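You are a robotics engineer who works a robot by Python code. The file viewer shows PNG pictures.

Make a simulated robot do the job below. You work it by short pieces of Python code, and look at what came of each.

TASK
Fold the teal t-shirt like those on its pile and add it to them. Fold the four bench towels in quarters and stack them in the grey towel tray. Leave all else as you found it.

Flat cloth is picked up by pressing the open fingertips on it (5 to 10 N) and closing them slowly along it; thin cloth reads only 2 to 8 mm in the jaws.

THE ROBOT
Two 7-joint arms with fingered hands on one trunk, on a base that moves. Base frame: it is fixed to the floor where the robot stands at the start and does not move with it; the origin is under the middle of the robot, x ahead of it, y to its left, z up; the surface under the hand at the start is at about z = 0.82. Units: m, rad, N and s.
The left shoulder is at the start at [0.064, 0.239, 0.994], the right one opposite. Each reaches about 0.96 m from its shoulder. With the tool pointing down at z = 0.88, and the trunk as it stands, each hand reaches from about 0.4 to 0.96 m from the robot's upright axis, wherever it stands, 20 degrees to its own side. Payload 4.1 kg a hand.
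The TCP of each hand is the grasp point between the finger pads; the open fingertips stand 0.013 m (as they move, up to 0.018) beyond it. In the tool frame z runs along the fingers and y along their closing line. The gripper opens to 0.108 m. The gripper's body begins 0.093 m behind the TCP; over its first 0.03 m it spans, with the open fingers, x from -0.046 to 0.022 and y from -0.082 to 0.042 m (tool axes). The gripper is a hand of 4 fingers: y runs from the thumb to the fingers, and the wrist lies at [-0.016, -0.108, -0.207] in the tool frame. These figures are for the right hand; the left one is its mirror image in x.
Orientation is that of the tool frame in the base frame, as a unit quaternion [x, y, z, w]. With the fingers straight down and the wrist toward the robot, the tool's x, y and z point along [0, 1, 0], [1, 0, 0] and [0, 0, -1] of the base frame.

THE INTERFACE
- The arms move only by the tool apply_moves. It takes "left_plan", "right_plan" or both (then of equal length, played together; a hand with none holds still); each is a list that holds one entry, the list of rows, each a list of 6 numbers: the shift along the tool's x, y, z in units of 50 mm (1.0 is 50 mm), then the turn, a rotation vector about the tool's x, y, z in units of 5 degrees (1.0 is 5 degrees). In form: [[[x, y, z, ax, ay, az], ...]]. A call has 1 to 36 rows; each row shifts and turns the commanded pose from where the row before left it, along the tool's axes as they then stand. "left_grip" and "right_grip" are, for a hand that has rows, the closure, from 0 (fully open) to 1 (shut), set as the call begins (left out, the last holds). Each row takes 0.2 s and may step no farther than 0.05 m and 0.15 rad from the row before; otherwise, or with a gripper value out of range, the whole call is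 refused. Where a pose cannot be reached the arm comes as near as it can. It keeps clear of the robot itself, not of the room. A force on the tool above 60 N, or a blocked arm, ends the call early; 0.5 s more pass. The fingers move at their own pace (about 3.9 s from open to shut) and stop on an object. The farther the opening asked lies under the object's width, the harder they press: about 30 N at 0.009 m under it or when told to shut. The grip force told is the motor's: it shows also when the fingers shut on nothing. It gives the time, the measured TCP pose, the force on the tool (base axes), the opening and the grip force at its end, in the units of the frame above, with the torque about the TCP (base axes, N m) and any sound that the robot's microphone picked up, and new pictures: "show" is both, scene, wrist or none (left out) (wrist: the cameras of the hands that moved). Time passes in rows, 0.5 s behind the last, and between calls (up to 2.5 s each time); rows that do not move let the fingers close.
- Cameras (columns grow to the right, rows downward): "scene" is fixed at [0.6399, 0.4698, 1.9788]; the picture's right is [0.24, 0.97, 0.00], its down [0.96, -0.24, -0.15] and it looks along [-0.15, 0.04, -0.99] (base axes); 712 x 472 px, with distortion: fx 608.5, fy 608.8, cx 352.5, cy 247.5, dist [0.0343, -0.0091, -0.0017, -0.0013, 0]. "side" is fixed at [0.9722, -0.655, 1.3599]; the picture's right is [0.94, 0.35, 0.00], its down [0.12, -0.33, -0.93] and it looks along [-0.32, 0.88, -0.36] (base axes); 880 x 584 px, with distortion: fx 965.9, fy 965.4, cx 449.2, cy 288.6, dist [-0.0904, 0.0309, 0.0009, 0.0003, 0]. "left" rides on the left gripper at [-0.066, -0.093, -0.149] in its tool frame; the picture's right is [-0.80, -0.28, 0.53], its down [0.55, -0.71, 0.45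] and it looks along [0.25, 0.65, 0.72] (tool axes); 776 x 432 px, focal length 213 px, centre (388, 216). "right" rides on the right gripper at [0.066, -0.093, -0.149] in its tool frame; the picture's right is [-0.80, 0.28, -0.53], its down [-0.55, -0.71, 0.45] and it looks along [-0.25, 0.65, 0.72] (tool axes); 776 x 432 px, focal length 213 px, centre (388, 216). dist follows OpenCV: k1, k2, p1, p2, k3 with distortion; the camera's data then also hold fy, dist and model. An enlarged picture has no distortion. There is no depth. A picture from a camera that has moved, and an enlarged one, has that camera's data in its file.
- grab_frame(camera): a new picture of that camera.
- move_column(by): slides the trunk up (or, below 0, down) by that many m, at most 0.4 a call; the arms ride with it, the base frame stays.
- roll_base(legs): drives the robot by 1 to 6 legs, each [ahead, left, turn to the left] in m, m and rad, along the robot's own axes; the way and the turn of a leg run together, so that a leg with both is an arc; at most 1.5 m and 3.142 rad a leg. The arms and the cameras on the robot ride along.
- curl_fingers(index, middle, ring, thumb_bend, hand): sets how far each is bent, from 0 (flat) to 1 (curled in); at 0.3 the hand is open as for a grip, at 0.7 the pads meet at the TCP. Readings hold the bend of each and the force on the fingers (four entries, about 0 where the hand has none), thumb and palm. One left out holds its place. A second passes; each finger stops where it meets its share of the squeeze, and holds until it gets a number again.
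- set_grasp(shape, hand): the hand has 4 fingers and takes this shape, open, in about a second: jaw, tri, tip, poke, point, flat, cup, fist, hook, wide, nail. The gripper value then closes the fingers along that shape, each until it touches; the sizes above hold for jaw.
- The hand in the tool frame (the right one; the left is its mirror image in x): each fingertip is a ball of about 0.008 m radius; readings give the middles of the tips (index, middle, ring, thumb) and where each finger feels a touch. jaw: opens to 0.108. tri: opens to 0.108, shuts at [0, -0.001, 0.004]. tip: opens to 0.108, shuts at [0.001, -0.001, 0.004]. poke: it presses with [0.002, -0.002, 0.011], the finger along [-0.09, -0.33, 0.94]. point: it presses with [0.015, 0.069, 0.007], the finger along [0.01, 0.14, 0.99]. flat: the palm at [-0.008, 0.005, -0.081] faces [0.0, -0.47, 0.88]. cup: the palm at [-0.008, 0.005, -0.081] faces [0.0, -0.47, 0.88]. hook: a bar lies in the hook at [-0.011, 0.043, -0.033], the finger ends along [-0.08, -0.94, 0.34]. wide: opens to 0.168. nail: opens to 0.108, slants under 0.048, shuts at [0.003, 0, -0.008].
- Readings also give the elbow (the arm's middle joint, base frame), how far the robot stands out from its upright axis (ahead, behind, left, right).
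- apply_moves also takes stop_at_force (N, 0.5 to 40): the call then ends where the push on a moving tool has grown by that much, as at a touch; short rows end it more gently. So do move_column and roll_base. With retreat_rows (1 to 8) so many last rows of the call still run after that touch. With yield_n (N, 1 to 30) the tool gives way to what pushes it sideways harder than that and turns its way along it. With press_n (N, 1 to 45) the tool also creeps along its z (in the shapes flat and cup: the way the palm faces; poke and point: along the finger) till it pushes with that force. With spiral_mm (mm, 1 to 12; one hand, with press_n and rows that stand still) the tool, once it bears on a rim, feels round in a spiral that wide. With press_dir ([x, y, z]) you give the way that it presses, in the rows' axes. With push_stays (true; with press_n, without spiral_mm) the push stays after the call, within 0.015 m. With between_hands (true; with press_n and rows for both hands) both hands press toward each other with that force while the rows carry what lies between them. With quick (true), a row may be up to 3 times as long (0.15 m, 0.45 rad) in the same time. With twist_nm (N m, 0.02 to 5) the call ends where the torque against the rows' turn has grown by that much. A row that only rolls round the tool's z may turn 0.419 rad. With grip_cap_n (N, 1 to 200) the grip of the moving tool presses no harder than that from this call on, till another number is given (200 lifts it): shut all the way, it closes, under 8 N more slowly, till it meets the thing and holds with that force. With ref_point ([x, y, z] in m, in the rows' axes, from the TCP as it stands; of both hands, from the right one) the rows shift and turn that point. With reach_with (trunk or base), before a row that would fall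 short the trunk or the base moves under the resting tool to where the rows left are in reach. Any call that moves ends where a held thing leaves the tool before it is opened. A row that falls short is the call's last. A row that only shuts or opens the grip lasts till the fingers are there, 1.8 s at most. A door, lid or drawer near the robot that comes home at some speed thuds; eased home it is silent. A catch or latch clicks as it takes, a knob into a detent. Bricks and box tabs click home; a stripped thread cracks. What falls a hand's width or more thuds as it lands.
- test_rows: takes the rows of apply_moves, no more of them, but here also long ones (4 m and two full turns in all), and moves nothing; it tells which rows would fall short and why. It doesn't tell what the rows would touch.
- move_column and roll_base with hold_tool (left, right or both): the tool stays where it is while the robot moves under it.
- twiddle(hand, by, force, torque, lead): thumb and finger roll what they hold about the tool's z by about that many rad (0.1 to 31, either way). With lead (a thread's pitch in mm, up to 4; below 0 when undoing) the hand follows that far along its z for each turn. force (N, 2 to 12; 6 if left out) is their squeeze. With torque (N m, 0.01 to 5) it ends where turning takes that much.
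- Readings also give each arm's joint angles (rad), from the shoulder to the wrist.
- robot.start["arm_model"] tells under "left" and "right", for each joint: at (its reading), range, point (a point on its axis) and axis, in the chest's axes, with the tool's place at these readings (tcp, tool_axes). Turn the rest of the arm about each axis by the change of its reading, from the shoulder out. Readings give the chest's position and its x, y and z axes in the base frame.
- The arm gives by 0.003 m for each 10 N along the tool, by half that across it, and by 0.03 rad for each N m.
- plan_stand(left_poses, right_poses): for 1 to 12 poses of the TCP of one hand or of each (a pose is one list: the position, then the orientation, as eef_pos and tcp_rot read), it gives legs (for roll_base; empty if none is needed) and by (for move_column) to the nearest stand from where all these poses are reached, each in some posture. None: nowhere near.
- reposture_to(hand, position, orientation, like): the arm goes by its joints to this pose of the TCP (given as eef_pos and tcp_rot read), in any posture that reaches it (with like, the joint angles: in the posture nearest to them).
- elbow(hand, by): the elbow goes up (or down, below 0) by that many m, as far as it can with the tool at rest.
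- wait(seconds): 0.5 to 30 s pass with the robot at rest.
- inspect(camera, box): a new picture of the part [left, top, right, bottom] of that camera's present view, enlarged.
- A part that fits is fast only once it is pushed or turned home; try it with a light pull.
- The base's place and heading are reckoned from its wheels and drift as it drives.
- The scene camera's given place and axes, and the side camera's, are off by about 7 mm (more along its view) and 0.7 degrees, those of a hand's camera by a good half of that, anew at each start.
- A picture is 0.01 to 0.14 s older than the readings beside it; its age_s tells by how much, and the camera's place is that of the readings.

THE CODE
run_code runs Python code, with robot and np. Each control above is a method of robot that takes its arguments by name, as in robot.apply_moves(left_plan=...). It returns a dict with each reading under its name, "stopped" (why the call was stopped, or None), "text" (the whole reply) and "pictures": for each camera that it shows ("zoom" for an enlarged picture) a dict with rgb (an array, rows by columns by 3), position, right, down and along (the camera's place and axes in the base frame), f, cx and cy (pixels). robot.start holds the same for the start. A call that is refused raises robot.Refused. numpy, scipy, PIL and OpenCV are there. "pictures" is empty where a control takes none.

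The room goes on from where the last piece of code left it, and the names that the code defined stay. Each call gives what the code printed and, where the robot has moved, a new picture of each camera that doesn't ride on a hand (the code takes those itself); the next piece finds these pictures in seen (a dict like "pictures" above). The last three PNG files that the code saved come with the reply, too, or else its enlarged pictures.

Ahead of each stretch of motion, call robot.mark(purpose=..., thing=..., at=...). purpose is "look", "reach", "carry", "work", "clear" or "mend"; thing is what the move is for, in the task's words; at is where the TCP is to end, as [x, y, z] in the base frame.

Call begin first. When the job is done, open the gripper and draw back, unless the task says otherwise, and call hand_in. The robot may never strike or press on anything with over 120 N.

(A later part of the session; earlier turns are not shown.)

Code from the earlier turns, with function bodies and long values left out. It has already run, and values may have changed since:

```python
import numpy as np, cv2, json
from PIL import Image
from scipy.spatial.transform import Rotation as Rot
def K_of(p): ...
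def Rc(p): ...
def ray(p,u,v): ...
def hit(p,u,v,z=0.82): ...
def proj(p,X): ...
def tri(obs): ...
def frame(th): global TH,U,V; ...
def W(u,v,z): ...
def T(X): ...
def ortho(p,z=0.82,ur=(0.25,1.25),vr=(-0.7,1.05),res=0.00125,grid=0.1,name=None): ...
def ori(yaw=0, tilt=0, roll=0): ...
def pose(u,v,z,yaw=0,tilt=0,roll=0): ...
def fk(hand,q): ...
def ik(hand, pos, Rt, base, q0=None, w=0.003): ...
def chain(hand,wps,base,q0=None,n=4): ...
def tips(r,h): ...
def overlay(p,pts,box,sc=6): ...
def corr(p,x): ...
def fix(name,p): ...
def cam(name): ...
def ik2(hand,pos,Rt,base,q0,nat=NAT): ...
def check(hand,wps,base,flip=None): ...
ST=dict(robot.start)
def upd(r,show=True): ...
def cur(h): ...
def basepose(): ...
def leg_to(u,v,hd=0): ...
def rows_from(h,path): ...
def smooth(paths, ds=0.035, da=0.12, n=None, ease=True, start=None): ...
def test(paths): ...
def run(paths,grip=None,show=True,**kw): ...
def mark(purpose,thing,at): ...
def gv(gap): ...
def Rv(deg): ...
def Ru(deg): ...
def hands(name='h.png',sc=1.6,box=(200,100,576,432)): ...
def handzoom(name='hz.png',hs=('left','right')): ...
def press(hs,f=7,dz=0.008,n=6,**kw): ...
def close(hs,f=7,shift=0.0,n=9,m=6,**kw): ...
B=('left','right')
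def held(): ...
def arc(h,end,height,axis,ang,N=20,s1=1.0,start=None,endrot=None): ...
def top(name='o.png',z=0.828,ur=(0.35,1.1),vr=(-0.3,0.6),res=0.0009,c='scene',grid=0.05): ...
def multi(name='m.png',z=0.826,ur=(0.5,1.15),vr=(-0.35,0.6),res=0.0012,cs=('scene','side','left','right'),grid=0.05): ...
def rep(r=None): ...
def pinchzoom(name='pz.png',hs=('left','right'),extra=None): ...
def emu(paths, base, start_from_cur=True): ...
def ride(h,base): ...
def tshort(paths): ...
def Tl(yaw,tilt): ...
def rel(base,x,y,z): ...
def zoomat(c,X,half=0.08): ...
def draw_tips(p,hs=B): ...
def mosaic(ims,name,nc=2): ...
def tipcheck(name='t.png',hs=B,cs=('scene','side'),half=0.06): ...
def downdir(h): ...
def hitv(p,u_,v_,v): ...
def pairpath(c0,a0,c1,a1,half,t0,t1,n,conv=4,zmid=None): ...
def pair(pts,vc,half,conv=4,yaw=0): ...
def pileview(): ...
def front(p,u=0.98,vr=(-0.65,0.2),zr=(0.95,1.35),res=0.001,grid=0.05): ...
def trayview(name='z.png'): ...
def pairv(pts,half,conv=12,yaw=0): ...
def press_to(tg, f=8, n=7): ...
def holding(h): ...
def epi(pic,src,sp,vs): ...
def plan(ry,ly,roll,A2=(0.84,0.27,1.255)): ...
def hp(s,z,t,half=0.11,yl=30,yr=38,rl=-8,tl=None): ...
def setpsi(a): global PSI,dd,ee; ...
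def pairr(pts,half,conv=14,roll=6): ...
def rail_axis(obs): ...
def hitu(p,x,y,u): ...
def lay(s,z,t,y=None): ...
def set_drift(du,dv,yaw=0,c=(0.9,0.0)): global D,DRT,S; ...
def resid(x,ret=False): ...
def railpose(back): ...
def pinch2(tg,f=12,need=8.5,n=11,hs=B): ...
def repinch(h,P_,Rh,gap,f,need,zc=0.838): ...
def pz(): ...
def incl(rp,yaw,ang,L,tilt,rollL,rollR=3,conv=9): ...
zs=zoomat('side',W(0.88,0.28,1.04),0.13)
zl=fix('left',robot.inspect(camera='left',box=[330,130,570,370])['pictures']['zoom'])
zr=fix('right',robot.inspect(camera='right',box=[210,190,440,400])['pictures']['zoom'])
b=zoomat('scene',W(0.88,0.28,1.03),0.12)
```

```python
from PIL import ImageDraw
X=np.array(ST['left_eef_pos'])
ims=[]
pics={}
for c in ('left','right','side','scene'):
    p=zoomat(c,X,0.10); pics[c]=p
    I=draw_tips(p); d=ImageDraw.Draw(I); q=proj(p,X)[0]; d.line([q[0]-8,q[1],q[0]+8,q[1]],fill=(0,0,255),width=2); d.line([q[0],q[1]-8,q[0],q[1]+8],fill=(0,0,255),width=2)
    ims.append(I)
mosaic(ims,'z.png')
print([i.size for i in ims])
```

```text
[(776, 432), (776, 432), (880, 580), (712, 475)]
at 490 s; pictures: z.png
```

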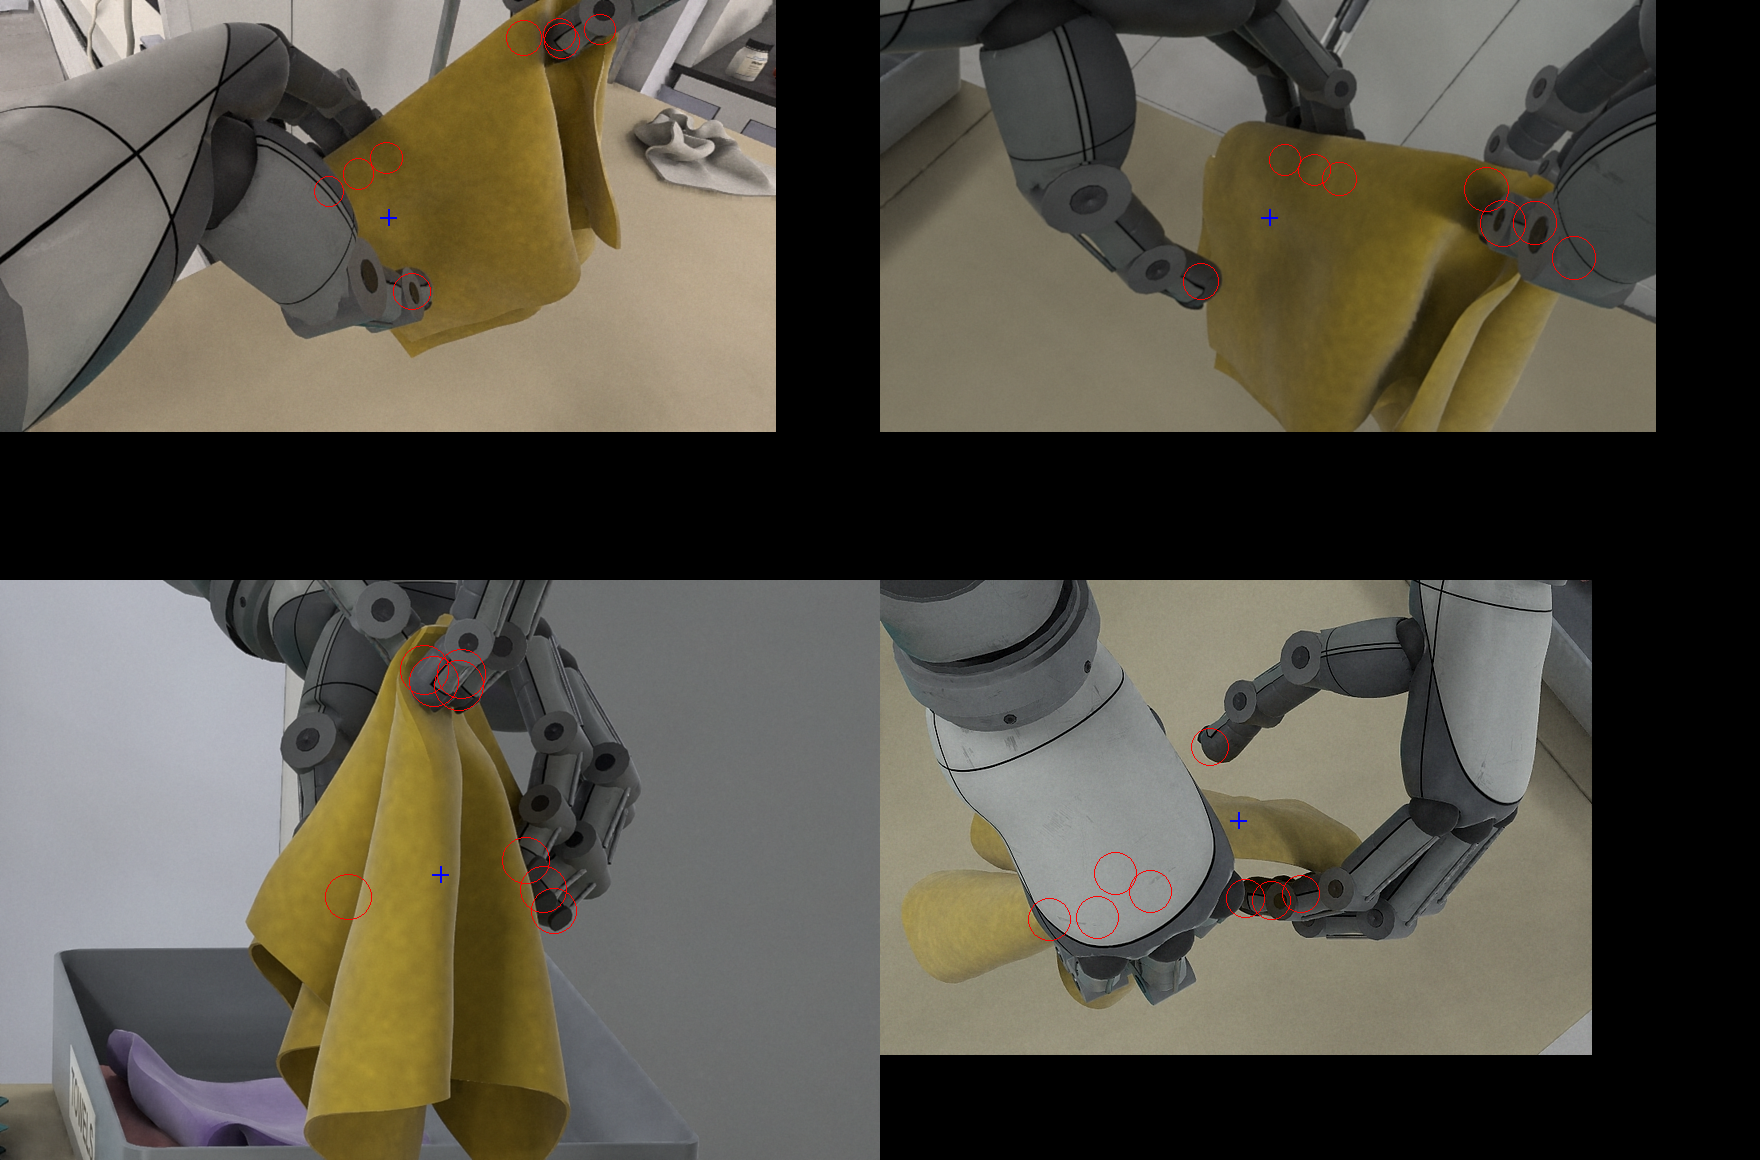

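```python
p,R=cur('left')
mark('reach','yellow towel',tuple(p))
r=upd(robot.apply_moves(left_plan=[[[0,0.04,0.01,0,0,0]]*4+[[0]*6]*6],left_grip=1.0))
print(holding('left'),holding('right'), np.linalg.norm(cur('left')[0]-cur('right')[0]))
X=np.array(ST['left_eef_pos'])
ims=[]
for c in ('left','right','side','scene'):
    p=zoomat(c,X,0.12); pics[c]=p
    ims.append(draw_tips(p))
mosaic(ims,'z.png')
```

```text
t 492.1 stopped None
  l [0.8966 0.3045 1.0513] F [-0.9  2.1  3.4] gap 0.0 sep 0.0128 0.0165 lowtip 1.0238 elb [0.55 0.68 1.24] q [ 0.9  0.7 -1.   1.4  1.7 -0.5  0.2]
  r [0.8681 0.2437 1.1322] F [ 0.5  1.  -3.4] gap 0.0 sep 0.0113 0.0102 lowtip 1.1213 elb [0.55 0.01 1.15] q [ 0.8  0.2 -0.8  1.7 -0.  -1.7  1.1]
True True 0.10517537734660158
at 494 s; pictures: scene, side, z.png
```

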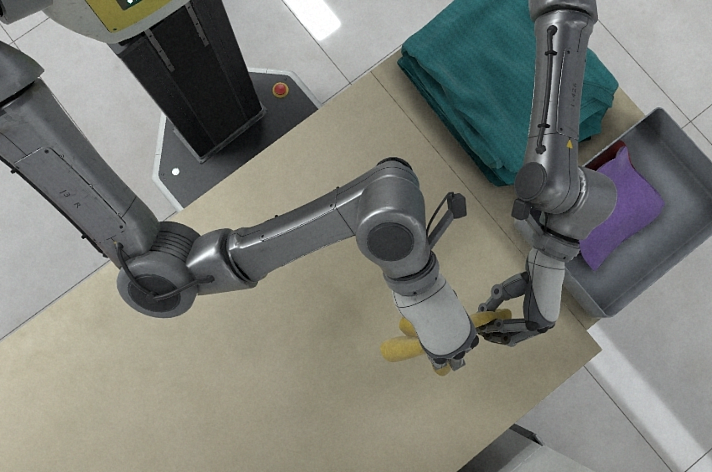

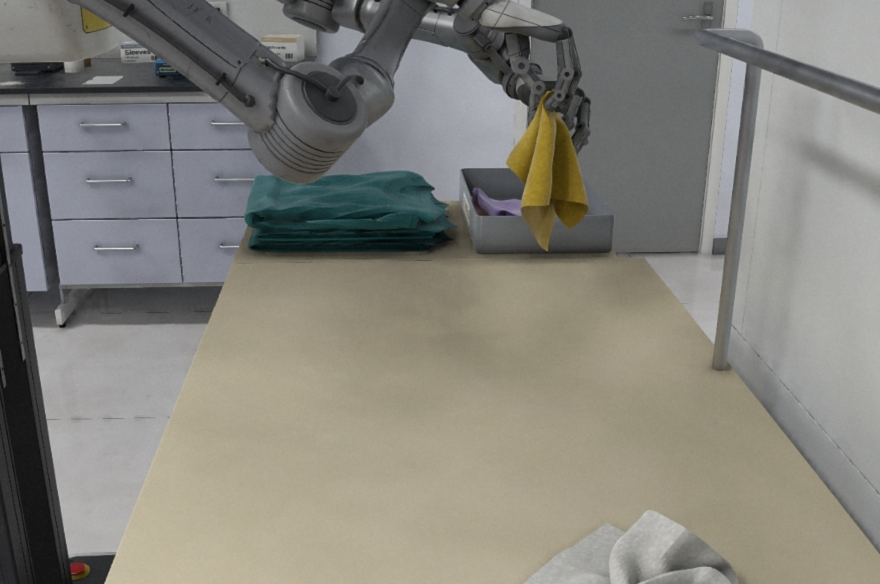

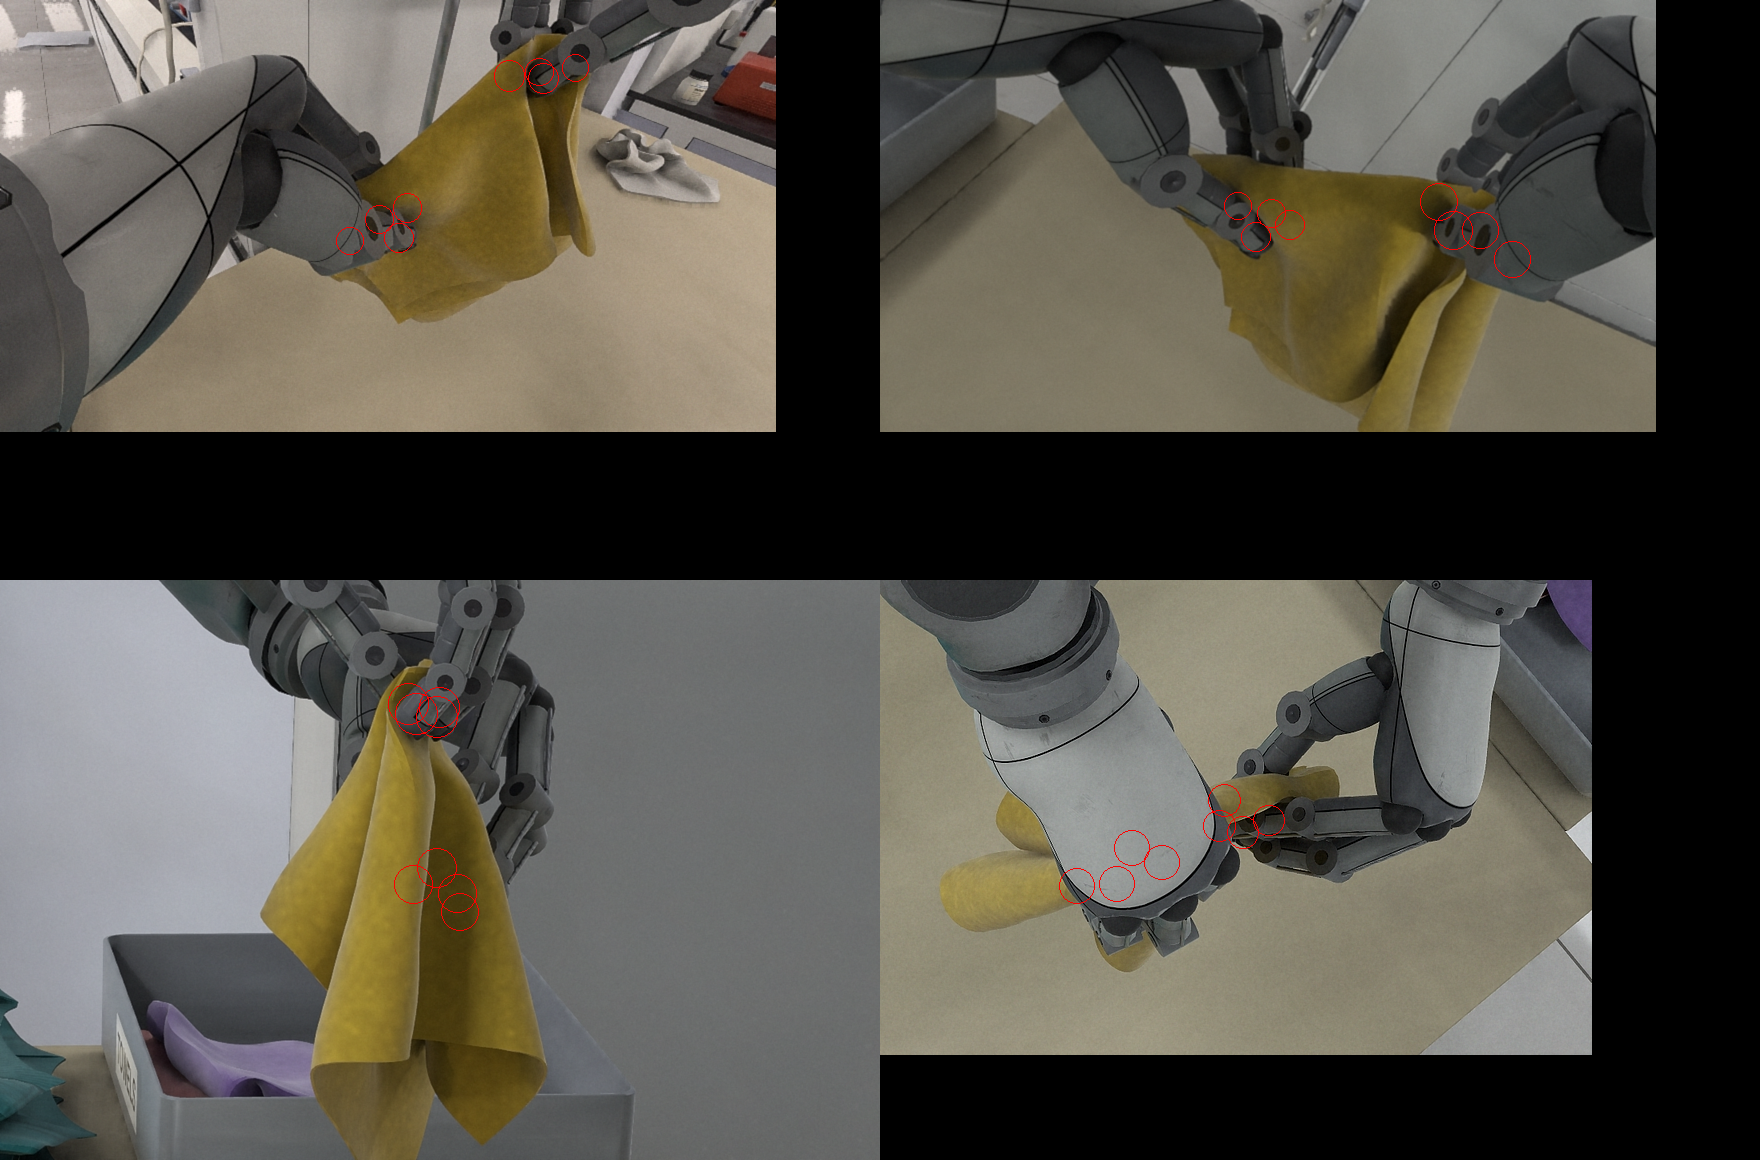

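```python
from scipy.spatial.transform import Slerp
HALF=0.052
tg=pairr([(0.927,0.27,1.09,20,-18.2)],HALF,11,7)
pl,Rl=cur('left');pr,Rr_=cur('right')
c0=(pl+pr)/2;d0=(pl-pr)/2
c1=(tg['left'][0][0]+tg['right'][0][0])/2;d1=(tg['left'][0][0]-tg['right'][0][0])/2
pa={'left':[],'right':[]}
n=11
for i in range(1,n+1):
    s=i/n; s=s*s*(3-2*s)
    c=c0+(c1-c0)*s; d=d0+(d1-d0)*s; d*= (np.linalg.norm(d0)*(1-s)+HALF*s)/np.linalg.norm(d)
    pa['left'].append((c+d,Slerp([0,1],Rot.concatenate([Rl,tg['left'][0][1]]))(s)))
    pa['right'].append((c-d,Slerp([0,1],Rot.concatenate([Rr_,tg['right'][0][1]]))(s)))
if tshort(pa):
    mark('carry','yellow towel',(0.927,0.27,1.09))
    run(pa)
    X=(np.array(ST['left_eef_pos'])+np.array(ST['right_eef_pos']))/2-[0,0,0.06]
    ims=[]
    for c in ('left','right','side','scene'):
        p=zoomat(c,X,0.14); pics[c]=p
        ims.append(draw_tips(p))
    mosaic(ims,'z.png')
```

```text
11 every row is in reach
t 496.4 stopped None
  l [0.9433 0.3173 1.0902] F [-0.2 -4.3  1.7] gap 0.0 sep 0.0136 0.0163 lowtip 1.0750 elb [0.56 0.67 1.24] q [ 0.9  0.7 -1.1  1.6  0.6 -0.6  0.8]
  r [0.9108 0.221  1.0909] F [0.8 5.4 0.2] gap 0.0 sep 0.0100 0.0097 lowtip 1.0802 elb [ 0.52 -0.03  1.13] q [ 0.7  0.3 -0.8  1.6 -0.1 -1.3  1.2]
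at 497 s; pictures: scene, side, z.png
```

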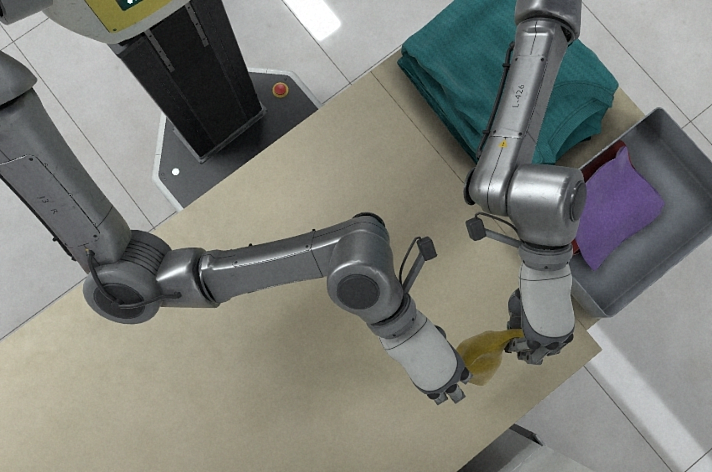

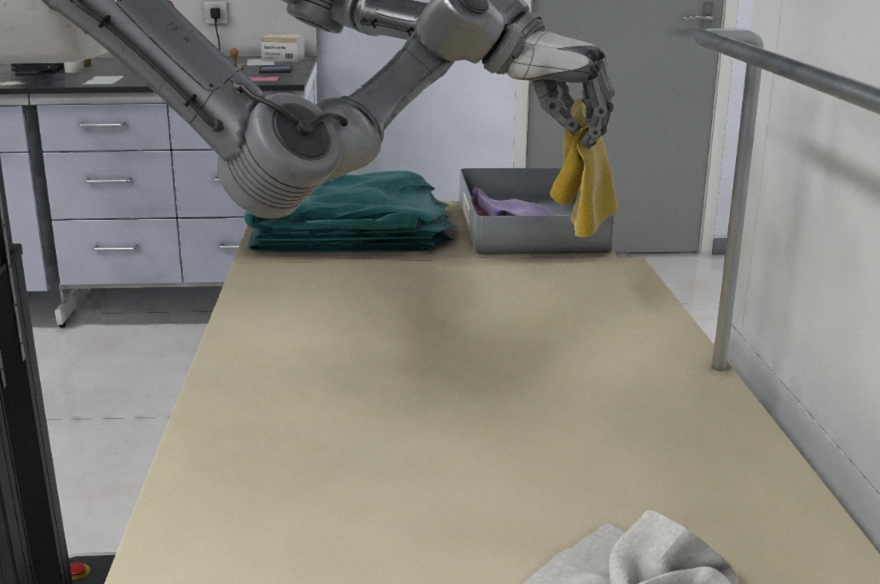

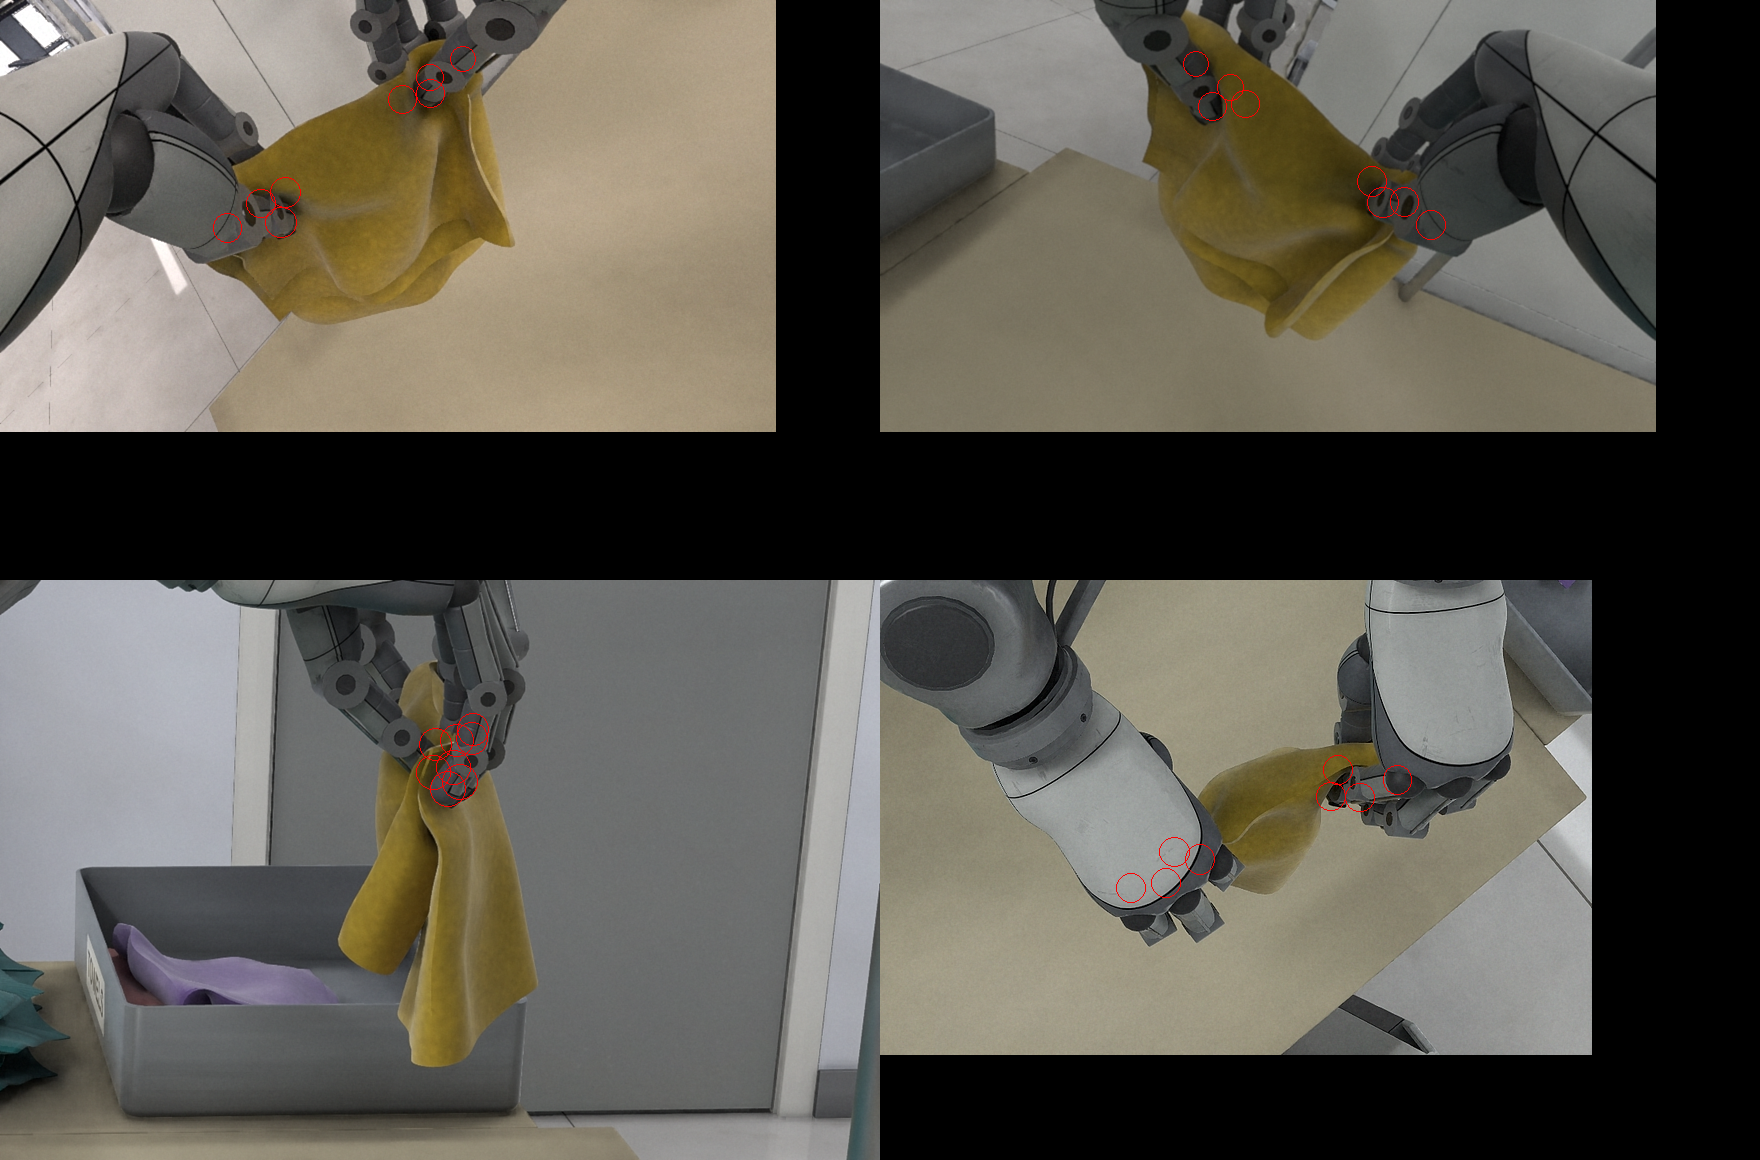

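```python
X=(np.array(ST['left_eef_pos'])+np.array(ST['right_eef_pos']))/2-[0,0,0.07]
ims=[]
for c in ('left','right','side','scene'):
    p=zoomat(c,X,0.10); pics[c]=p
    ims.append(Image.fromarray(p['rgb']))
mosaic(ims,'z.png')
print([i.size for i in ims])
```

```text
[(776, 432), (776, 432), (880, 580), (712, 475)]
at 497 s; pictures: z.png
```

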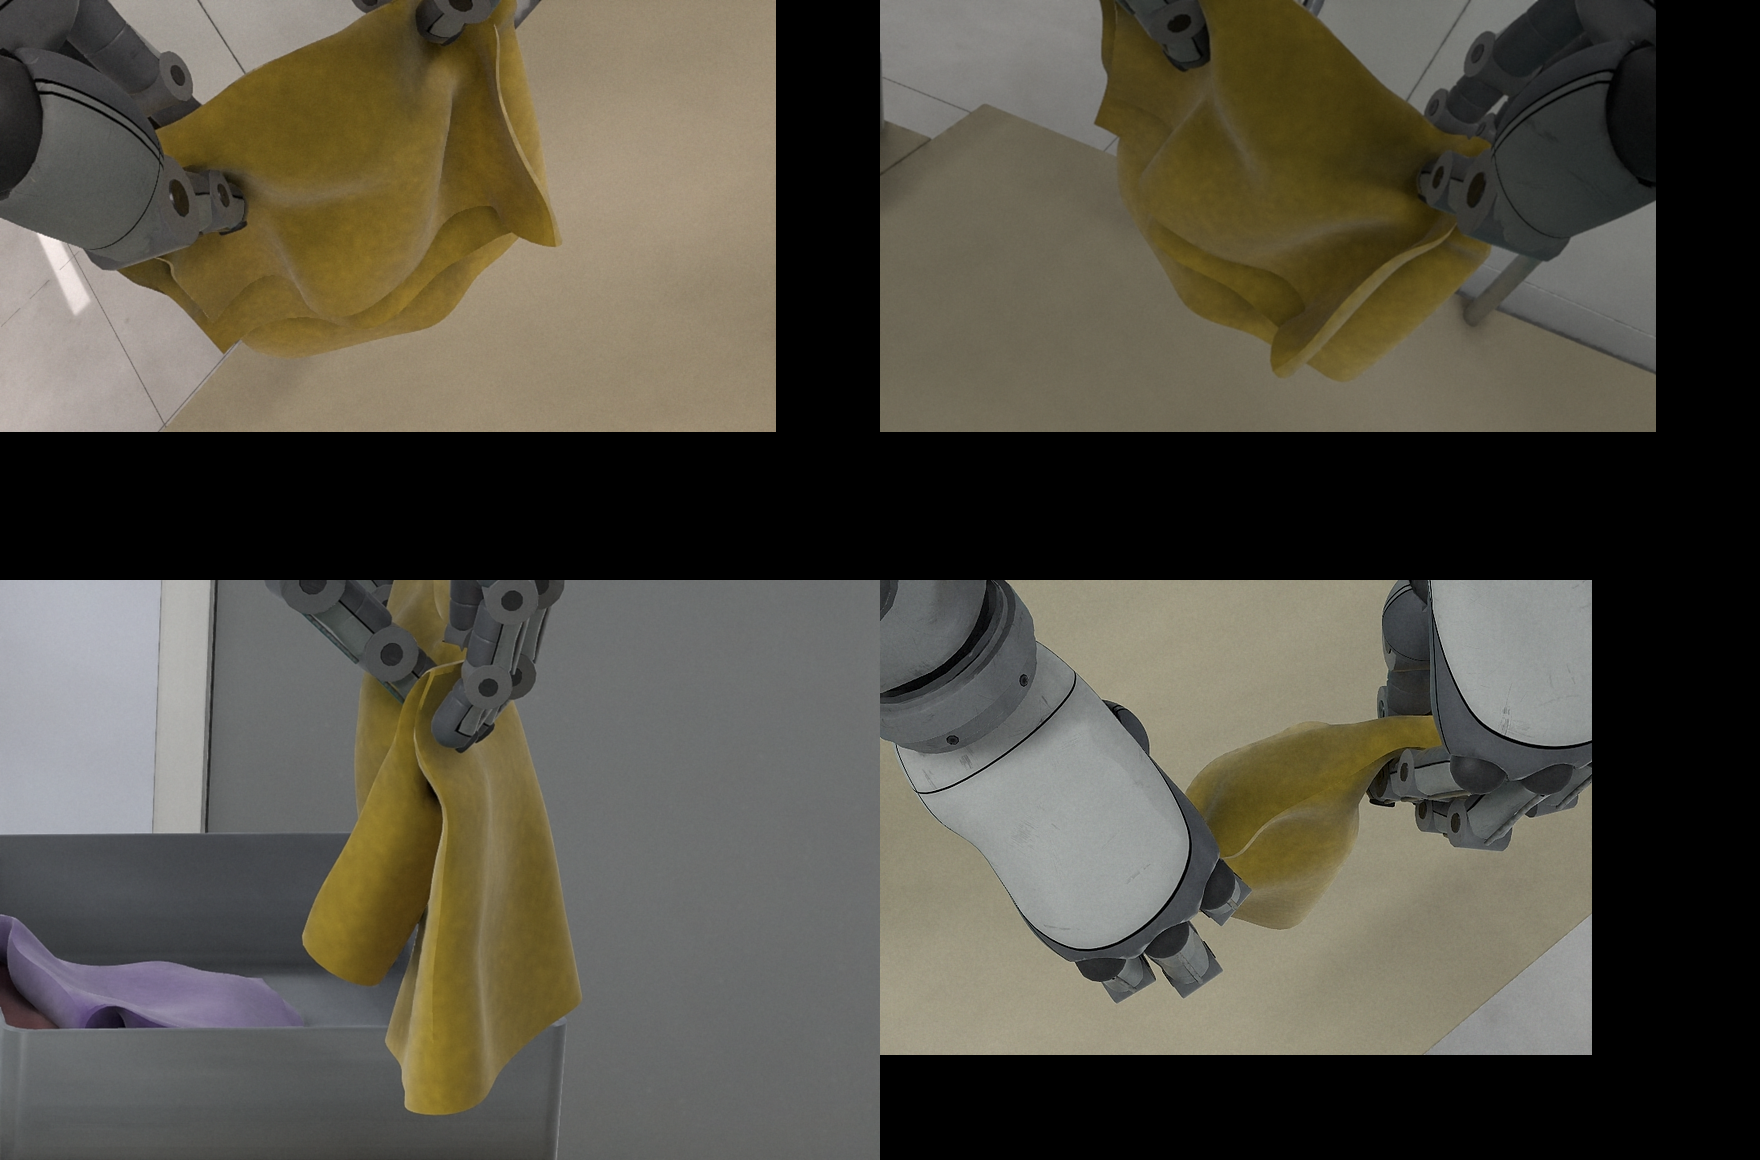

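```python
L,Rr2,Sd=pics['left'],pics['right'],pics['side']
def tt(*o):
    X,res=tri(list(o)); print(np.round(T(X),3),res); return T(X)
print('near fold corner');a=tt((L,557,245),(Rr2,403,376)); tt((L,557,245),(Rr2,403,376),(Sd,305,360))
print('far fold corner');b=tt((Rr2,468,380),(Sd,440,534))
print('free corner');c=tt((L,222,352),(Rr2,216,124))
print('near flap hem bottom');tt((L,320,320),(Rr2,265,225))
print(cur('left')[0],cur('right')[0])
for nm,X in (('a',a),('b',b),('c',c)):
    print(nm,[np.round(proj(p,W(*X))[0]) for p in (L,Rr2,Sd)])
```

```text
near fold corner
[0.879 0.24  1.   ] [0.0008 0.0008]
[0.876 0.242 1.005] [0.0014 0.001  0.0005]
far fold corner
[0.912 0.199 0.955] [0.0037 0.0037]
free corner
[0.971 0.358 0.989] [0.0015 0.0015]
near flap hem bottom
[0.947 0.316 0.973] [0.0066 0.0066]
[0.9433 0.3173 1.0902] [0.9108 0.221  1.0909]
a [array([559., 247.]), array([404., 374.]), array([315., 378.])]
b [array([541., 203.]), array([471., 372.]), array([430., 539.])]
c [array([224., 355.]), array([219., 122.]), array([495., 317.])]
at 497 s; pictures: none, as the robot has not moved
```

```python
ims=[];zz={}
for k,(c,Xc,hf) in enumerate((('left',(0.96,0.35,1.0),0.06),('right',(0.965,0.355,1.04),0.08),('left',(0.92,0.26,0.98),0.06),('right',(0.92,0.27,0.98),0.07))):
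    p=zoomat(c,W(*Xc),hf); zz[k]=p
    a=p['rgb'].astype(float); a=np.clip(a*(200/np.percentile(a[...,0],95)),0,255).astype('uint8')
    ims.append(Image.fromarray(a))
mosaic(ims,'z.png')
print([i.size for i in ims])
```

```text
[(776, 432), (776, 432), (776, 432), (776, 432)]
at 497 s; pictures: z.png
```

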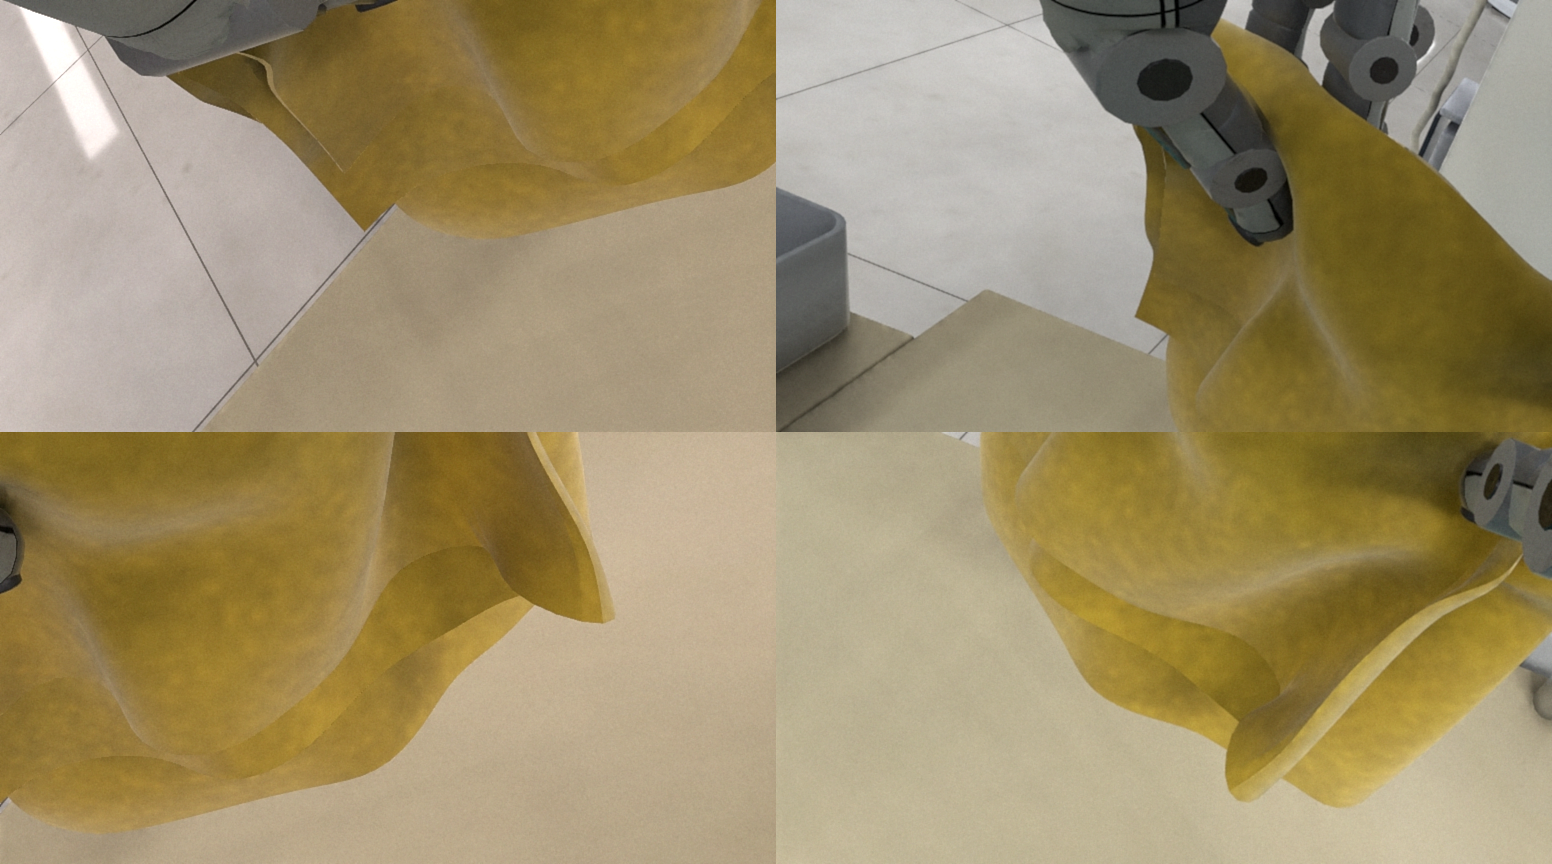

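```python
ims=[]
for k,(c,Xc,hf) in enumerate((('right',(0.968,0.358,1.01),0.035),('left',(0.968,0.358,1.01),0.035),('side',(0.95,0.35,1.12),0.06),('right',(0.955,0.35,1.12),0.06))):
    p=zoomat(c,W(*Xc),hf); zz[10+k]=p
    a=p['rgb'].astype(float); lo,hi=np.percentile(a[...,0],[2,97]); a=np.clip((a-lo*0.6)*(230/(hi-lo*0.6)),0,255).astype('uint8')
    ims.append(Image.fromarray(a))
mosaic(ims,'z.png')
print([i.size for i in ims])
# epipolar line of L1 corner in the right zoom
r_=ray(zz[0],343,172);o=np.array(zz[0]['position'])
for z in (1.03,1.02,1.01,1.0,0.99):
    X=o+r_*(z-o[2])/r_[2]; print(np.round(T(X),3),np.round(proj(zz[10],X)[0]))
```

```text
[(776, 432), (776, 432), (880, 580), (776, 432)]
[0.954 0.35  1.03 ] [410. 206.]
[0.963 0.35  1.02 ] [423. 217.]
[0.971 0.351 1.01 ] [434. 227.]
[0.98  0.351 1.   ] [445. 236.]
[0.989 0.351 0.99 ] [455. 244.]
at 497 s; pictures: z.png
```

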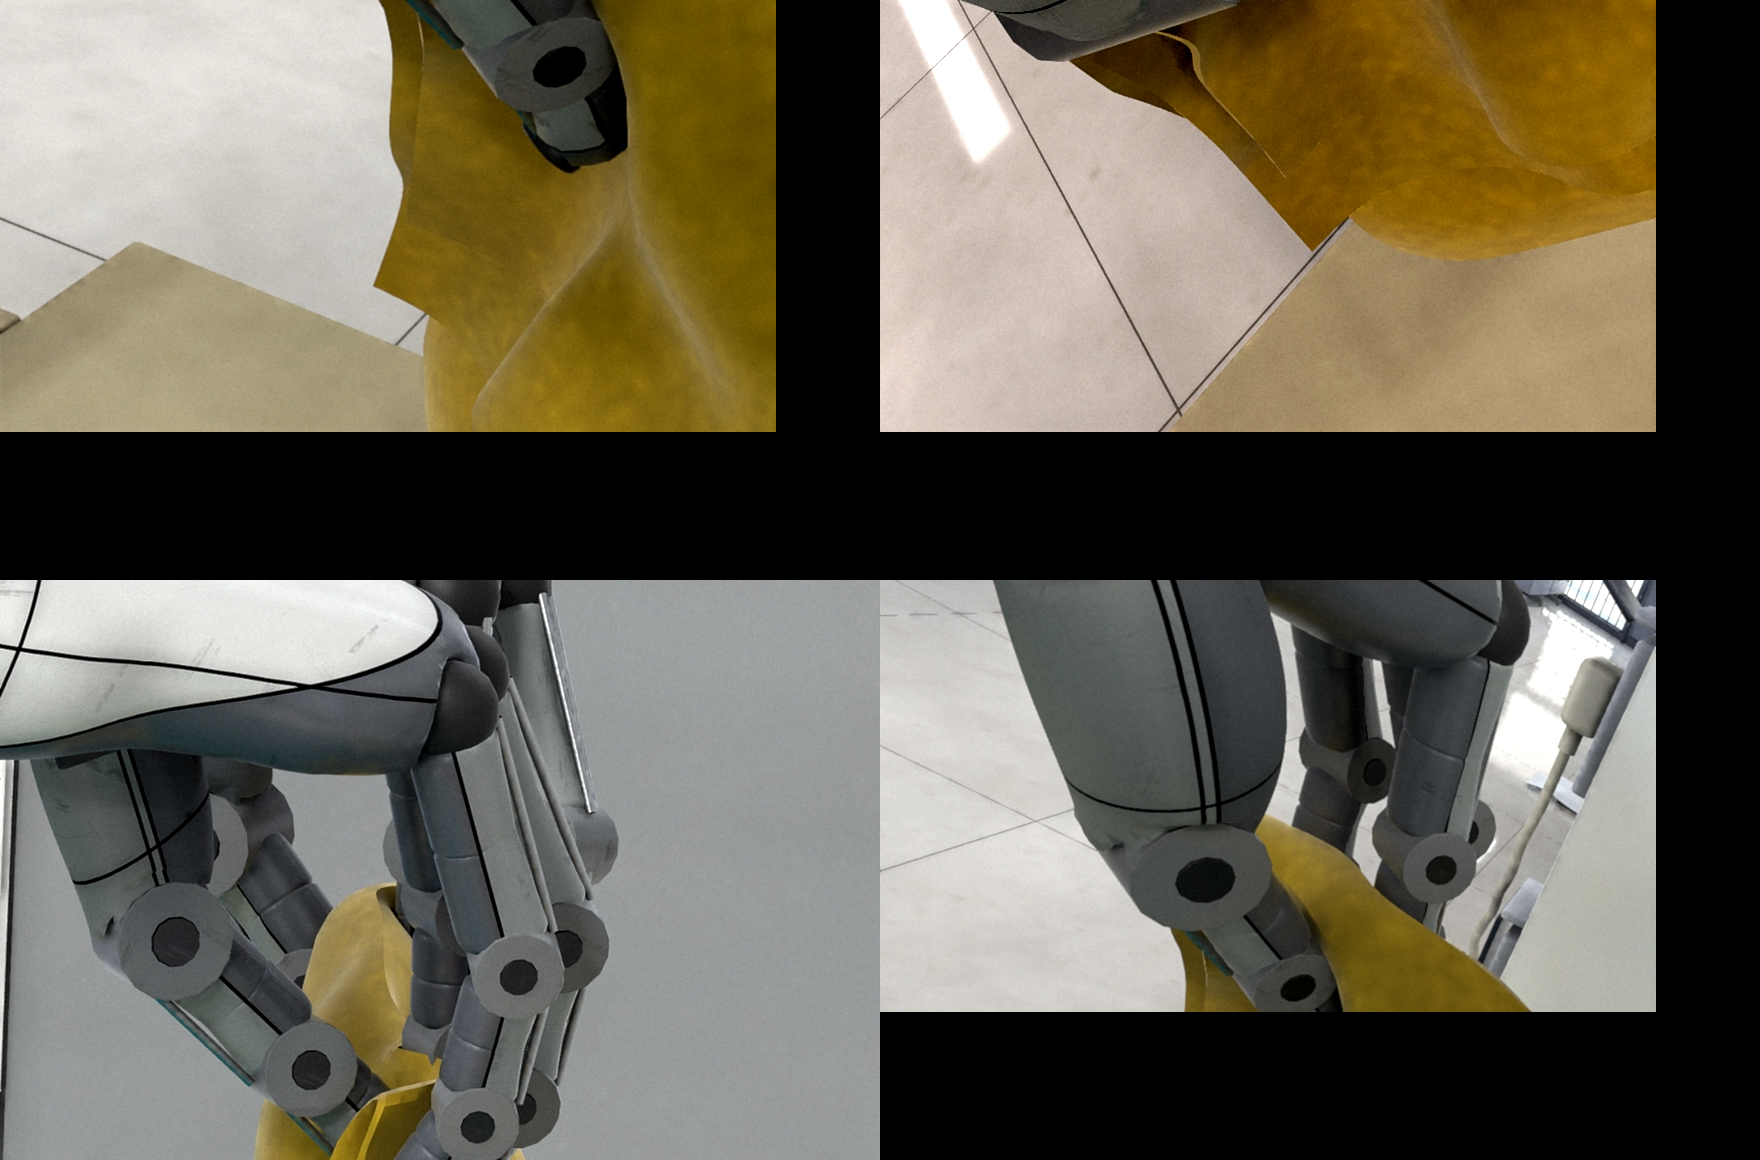

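```python
print('apex');tt((zz[12],375,308),(zz[13],385,236))
print('L1');tt((zz[10],404,207),(zz[11],405,177))
print('L2');tt((zz[10],374,286),(zz[11],432,250))
print('edge bend');tt((zz[10],420,30),(zz[11],315,50))
r_=ray(zz[12],375,308);o=np.array(zz[12]['position'])
for v in (0.33,0.35,0.37):
    print(np.round(T(hitv(zz[12],375,308,v)),3) if False else '', end='')
for s in np.arange(1.0,1.3,0.02):
    X=T(o+r_*s)
    if 0.32<X[1]<0.39: print(np.round(X,3))
```

```text
apex
[0.936 0.344 1.122] [0.0027 0.0027]
L1
[0.952 0.35  1.031] [0.0005 0.0005]
L2
[0.968 0.357 0.992] [0.0013 0.0013]
edge bend
[0.929 0.345 1.089] [0.0004 0.0004]
at 497 s; pictures: none, as the robot has not moved
```

```python
VC=0.68
pts=[(0.90,VC,1.08,17,0),(0.838,VC,1.035,12,0),(0.848,VC,1.0,8,0),(0.885,VC,0.965,3,0),(0.93,VC,0.925,-4,0),(0.968,VC,0.895,-10,0),(1.0,VC,0.91,-8,0)]
for base in ((0.275,0.46,18),(0.24,0.46,18)):
    pa=smooth(emu(pairr(pts,HALF,11,7),base))
    tshort(pa)
```

```text
14 every row is in reach
13 left hand would fall short: row 13 (row 13: the arm is stretched; short by 0.017 m and 0.017 rad; the last pose is in reach with the trunk moved by -0.05 m; with reach_with the robot looks for a place from which the rows are in reach)
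at 497 s; pictures: scene, side
```

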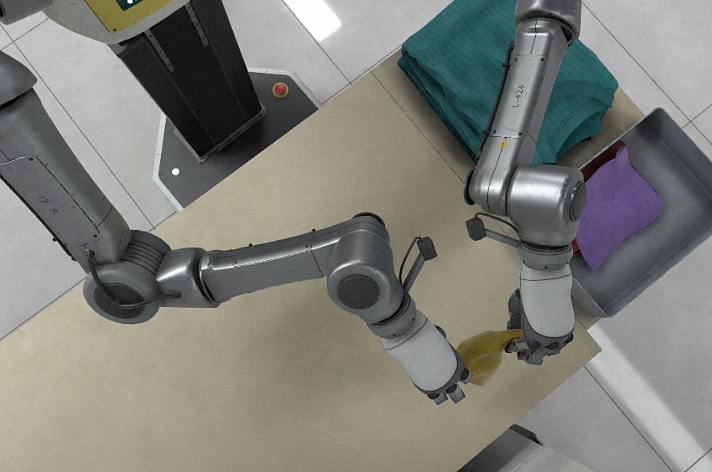

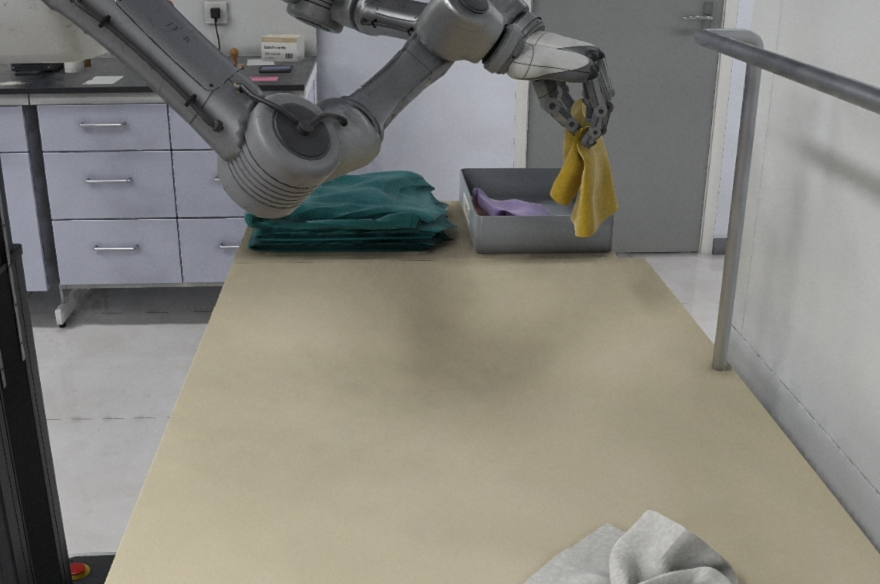

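```python
mark('carry','yellow towel',(0.996,0.70,1.09))
upd(robot.roll_base(legs=[leg_to(0.275,0.46,18)]))
print(basepose(),holding('left'),holding('right'))
set_drift(0.029,-0.025,-2.1,(0.9,0.7))
ps=multi(z=0.891,ur=(0.72,1.16),vr=(0.48,0.94),res=0.0007)
hands()
```

```text
t 499.2 stopped None
  l [0.9935 0.754  1.0898] F [ 1.2 -2.1  3.6] gap 0.0 sep 0.0136 0.0163 lowtip 1.0746 elb [0.52 0.97 1.24] q [ 0.9  0.7 -1.1  1.6  0.6 -0.6  0.8]
  r [0.9925 0.6528 1.0901] F [-1.1  1.8  1.1] gap 0.0 sep 0.0100 0.0097 lowtip 1.0794 elb [0.7  0.29 1.13] q [ 0.7  0.3 -0.8  1.6 -0.1 -1.3  1.2]
(np.float64(0.2732520315904184), np.float64(0.4628641455456547), np.float64(17.74051060357626), 1.3907) True True
at 500 s; pictures: scene, side, m.png, h.png
```

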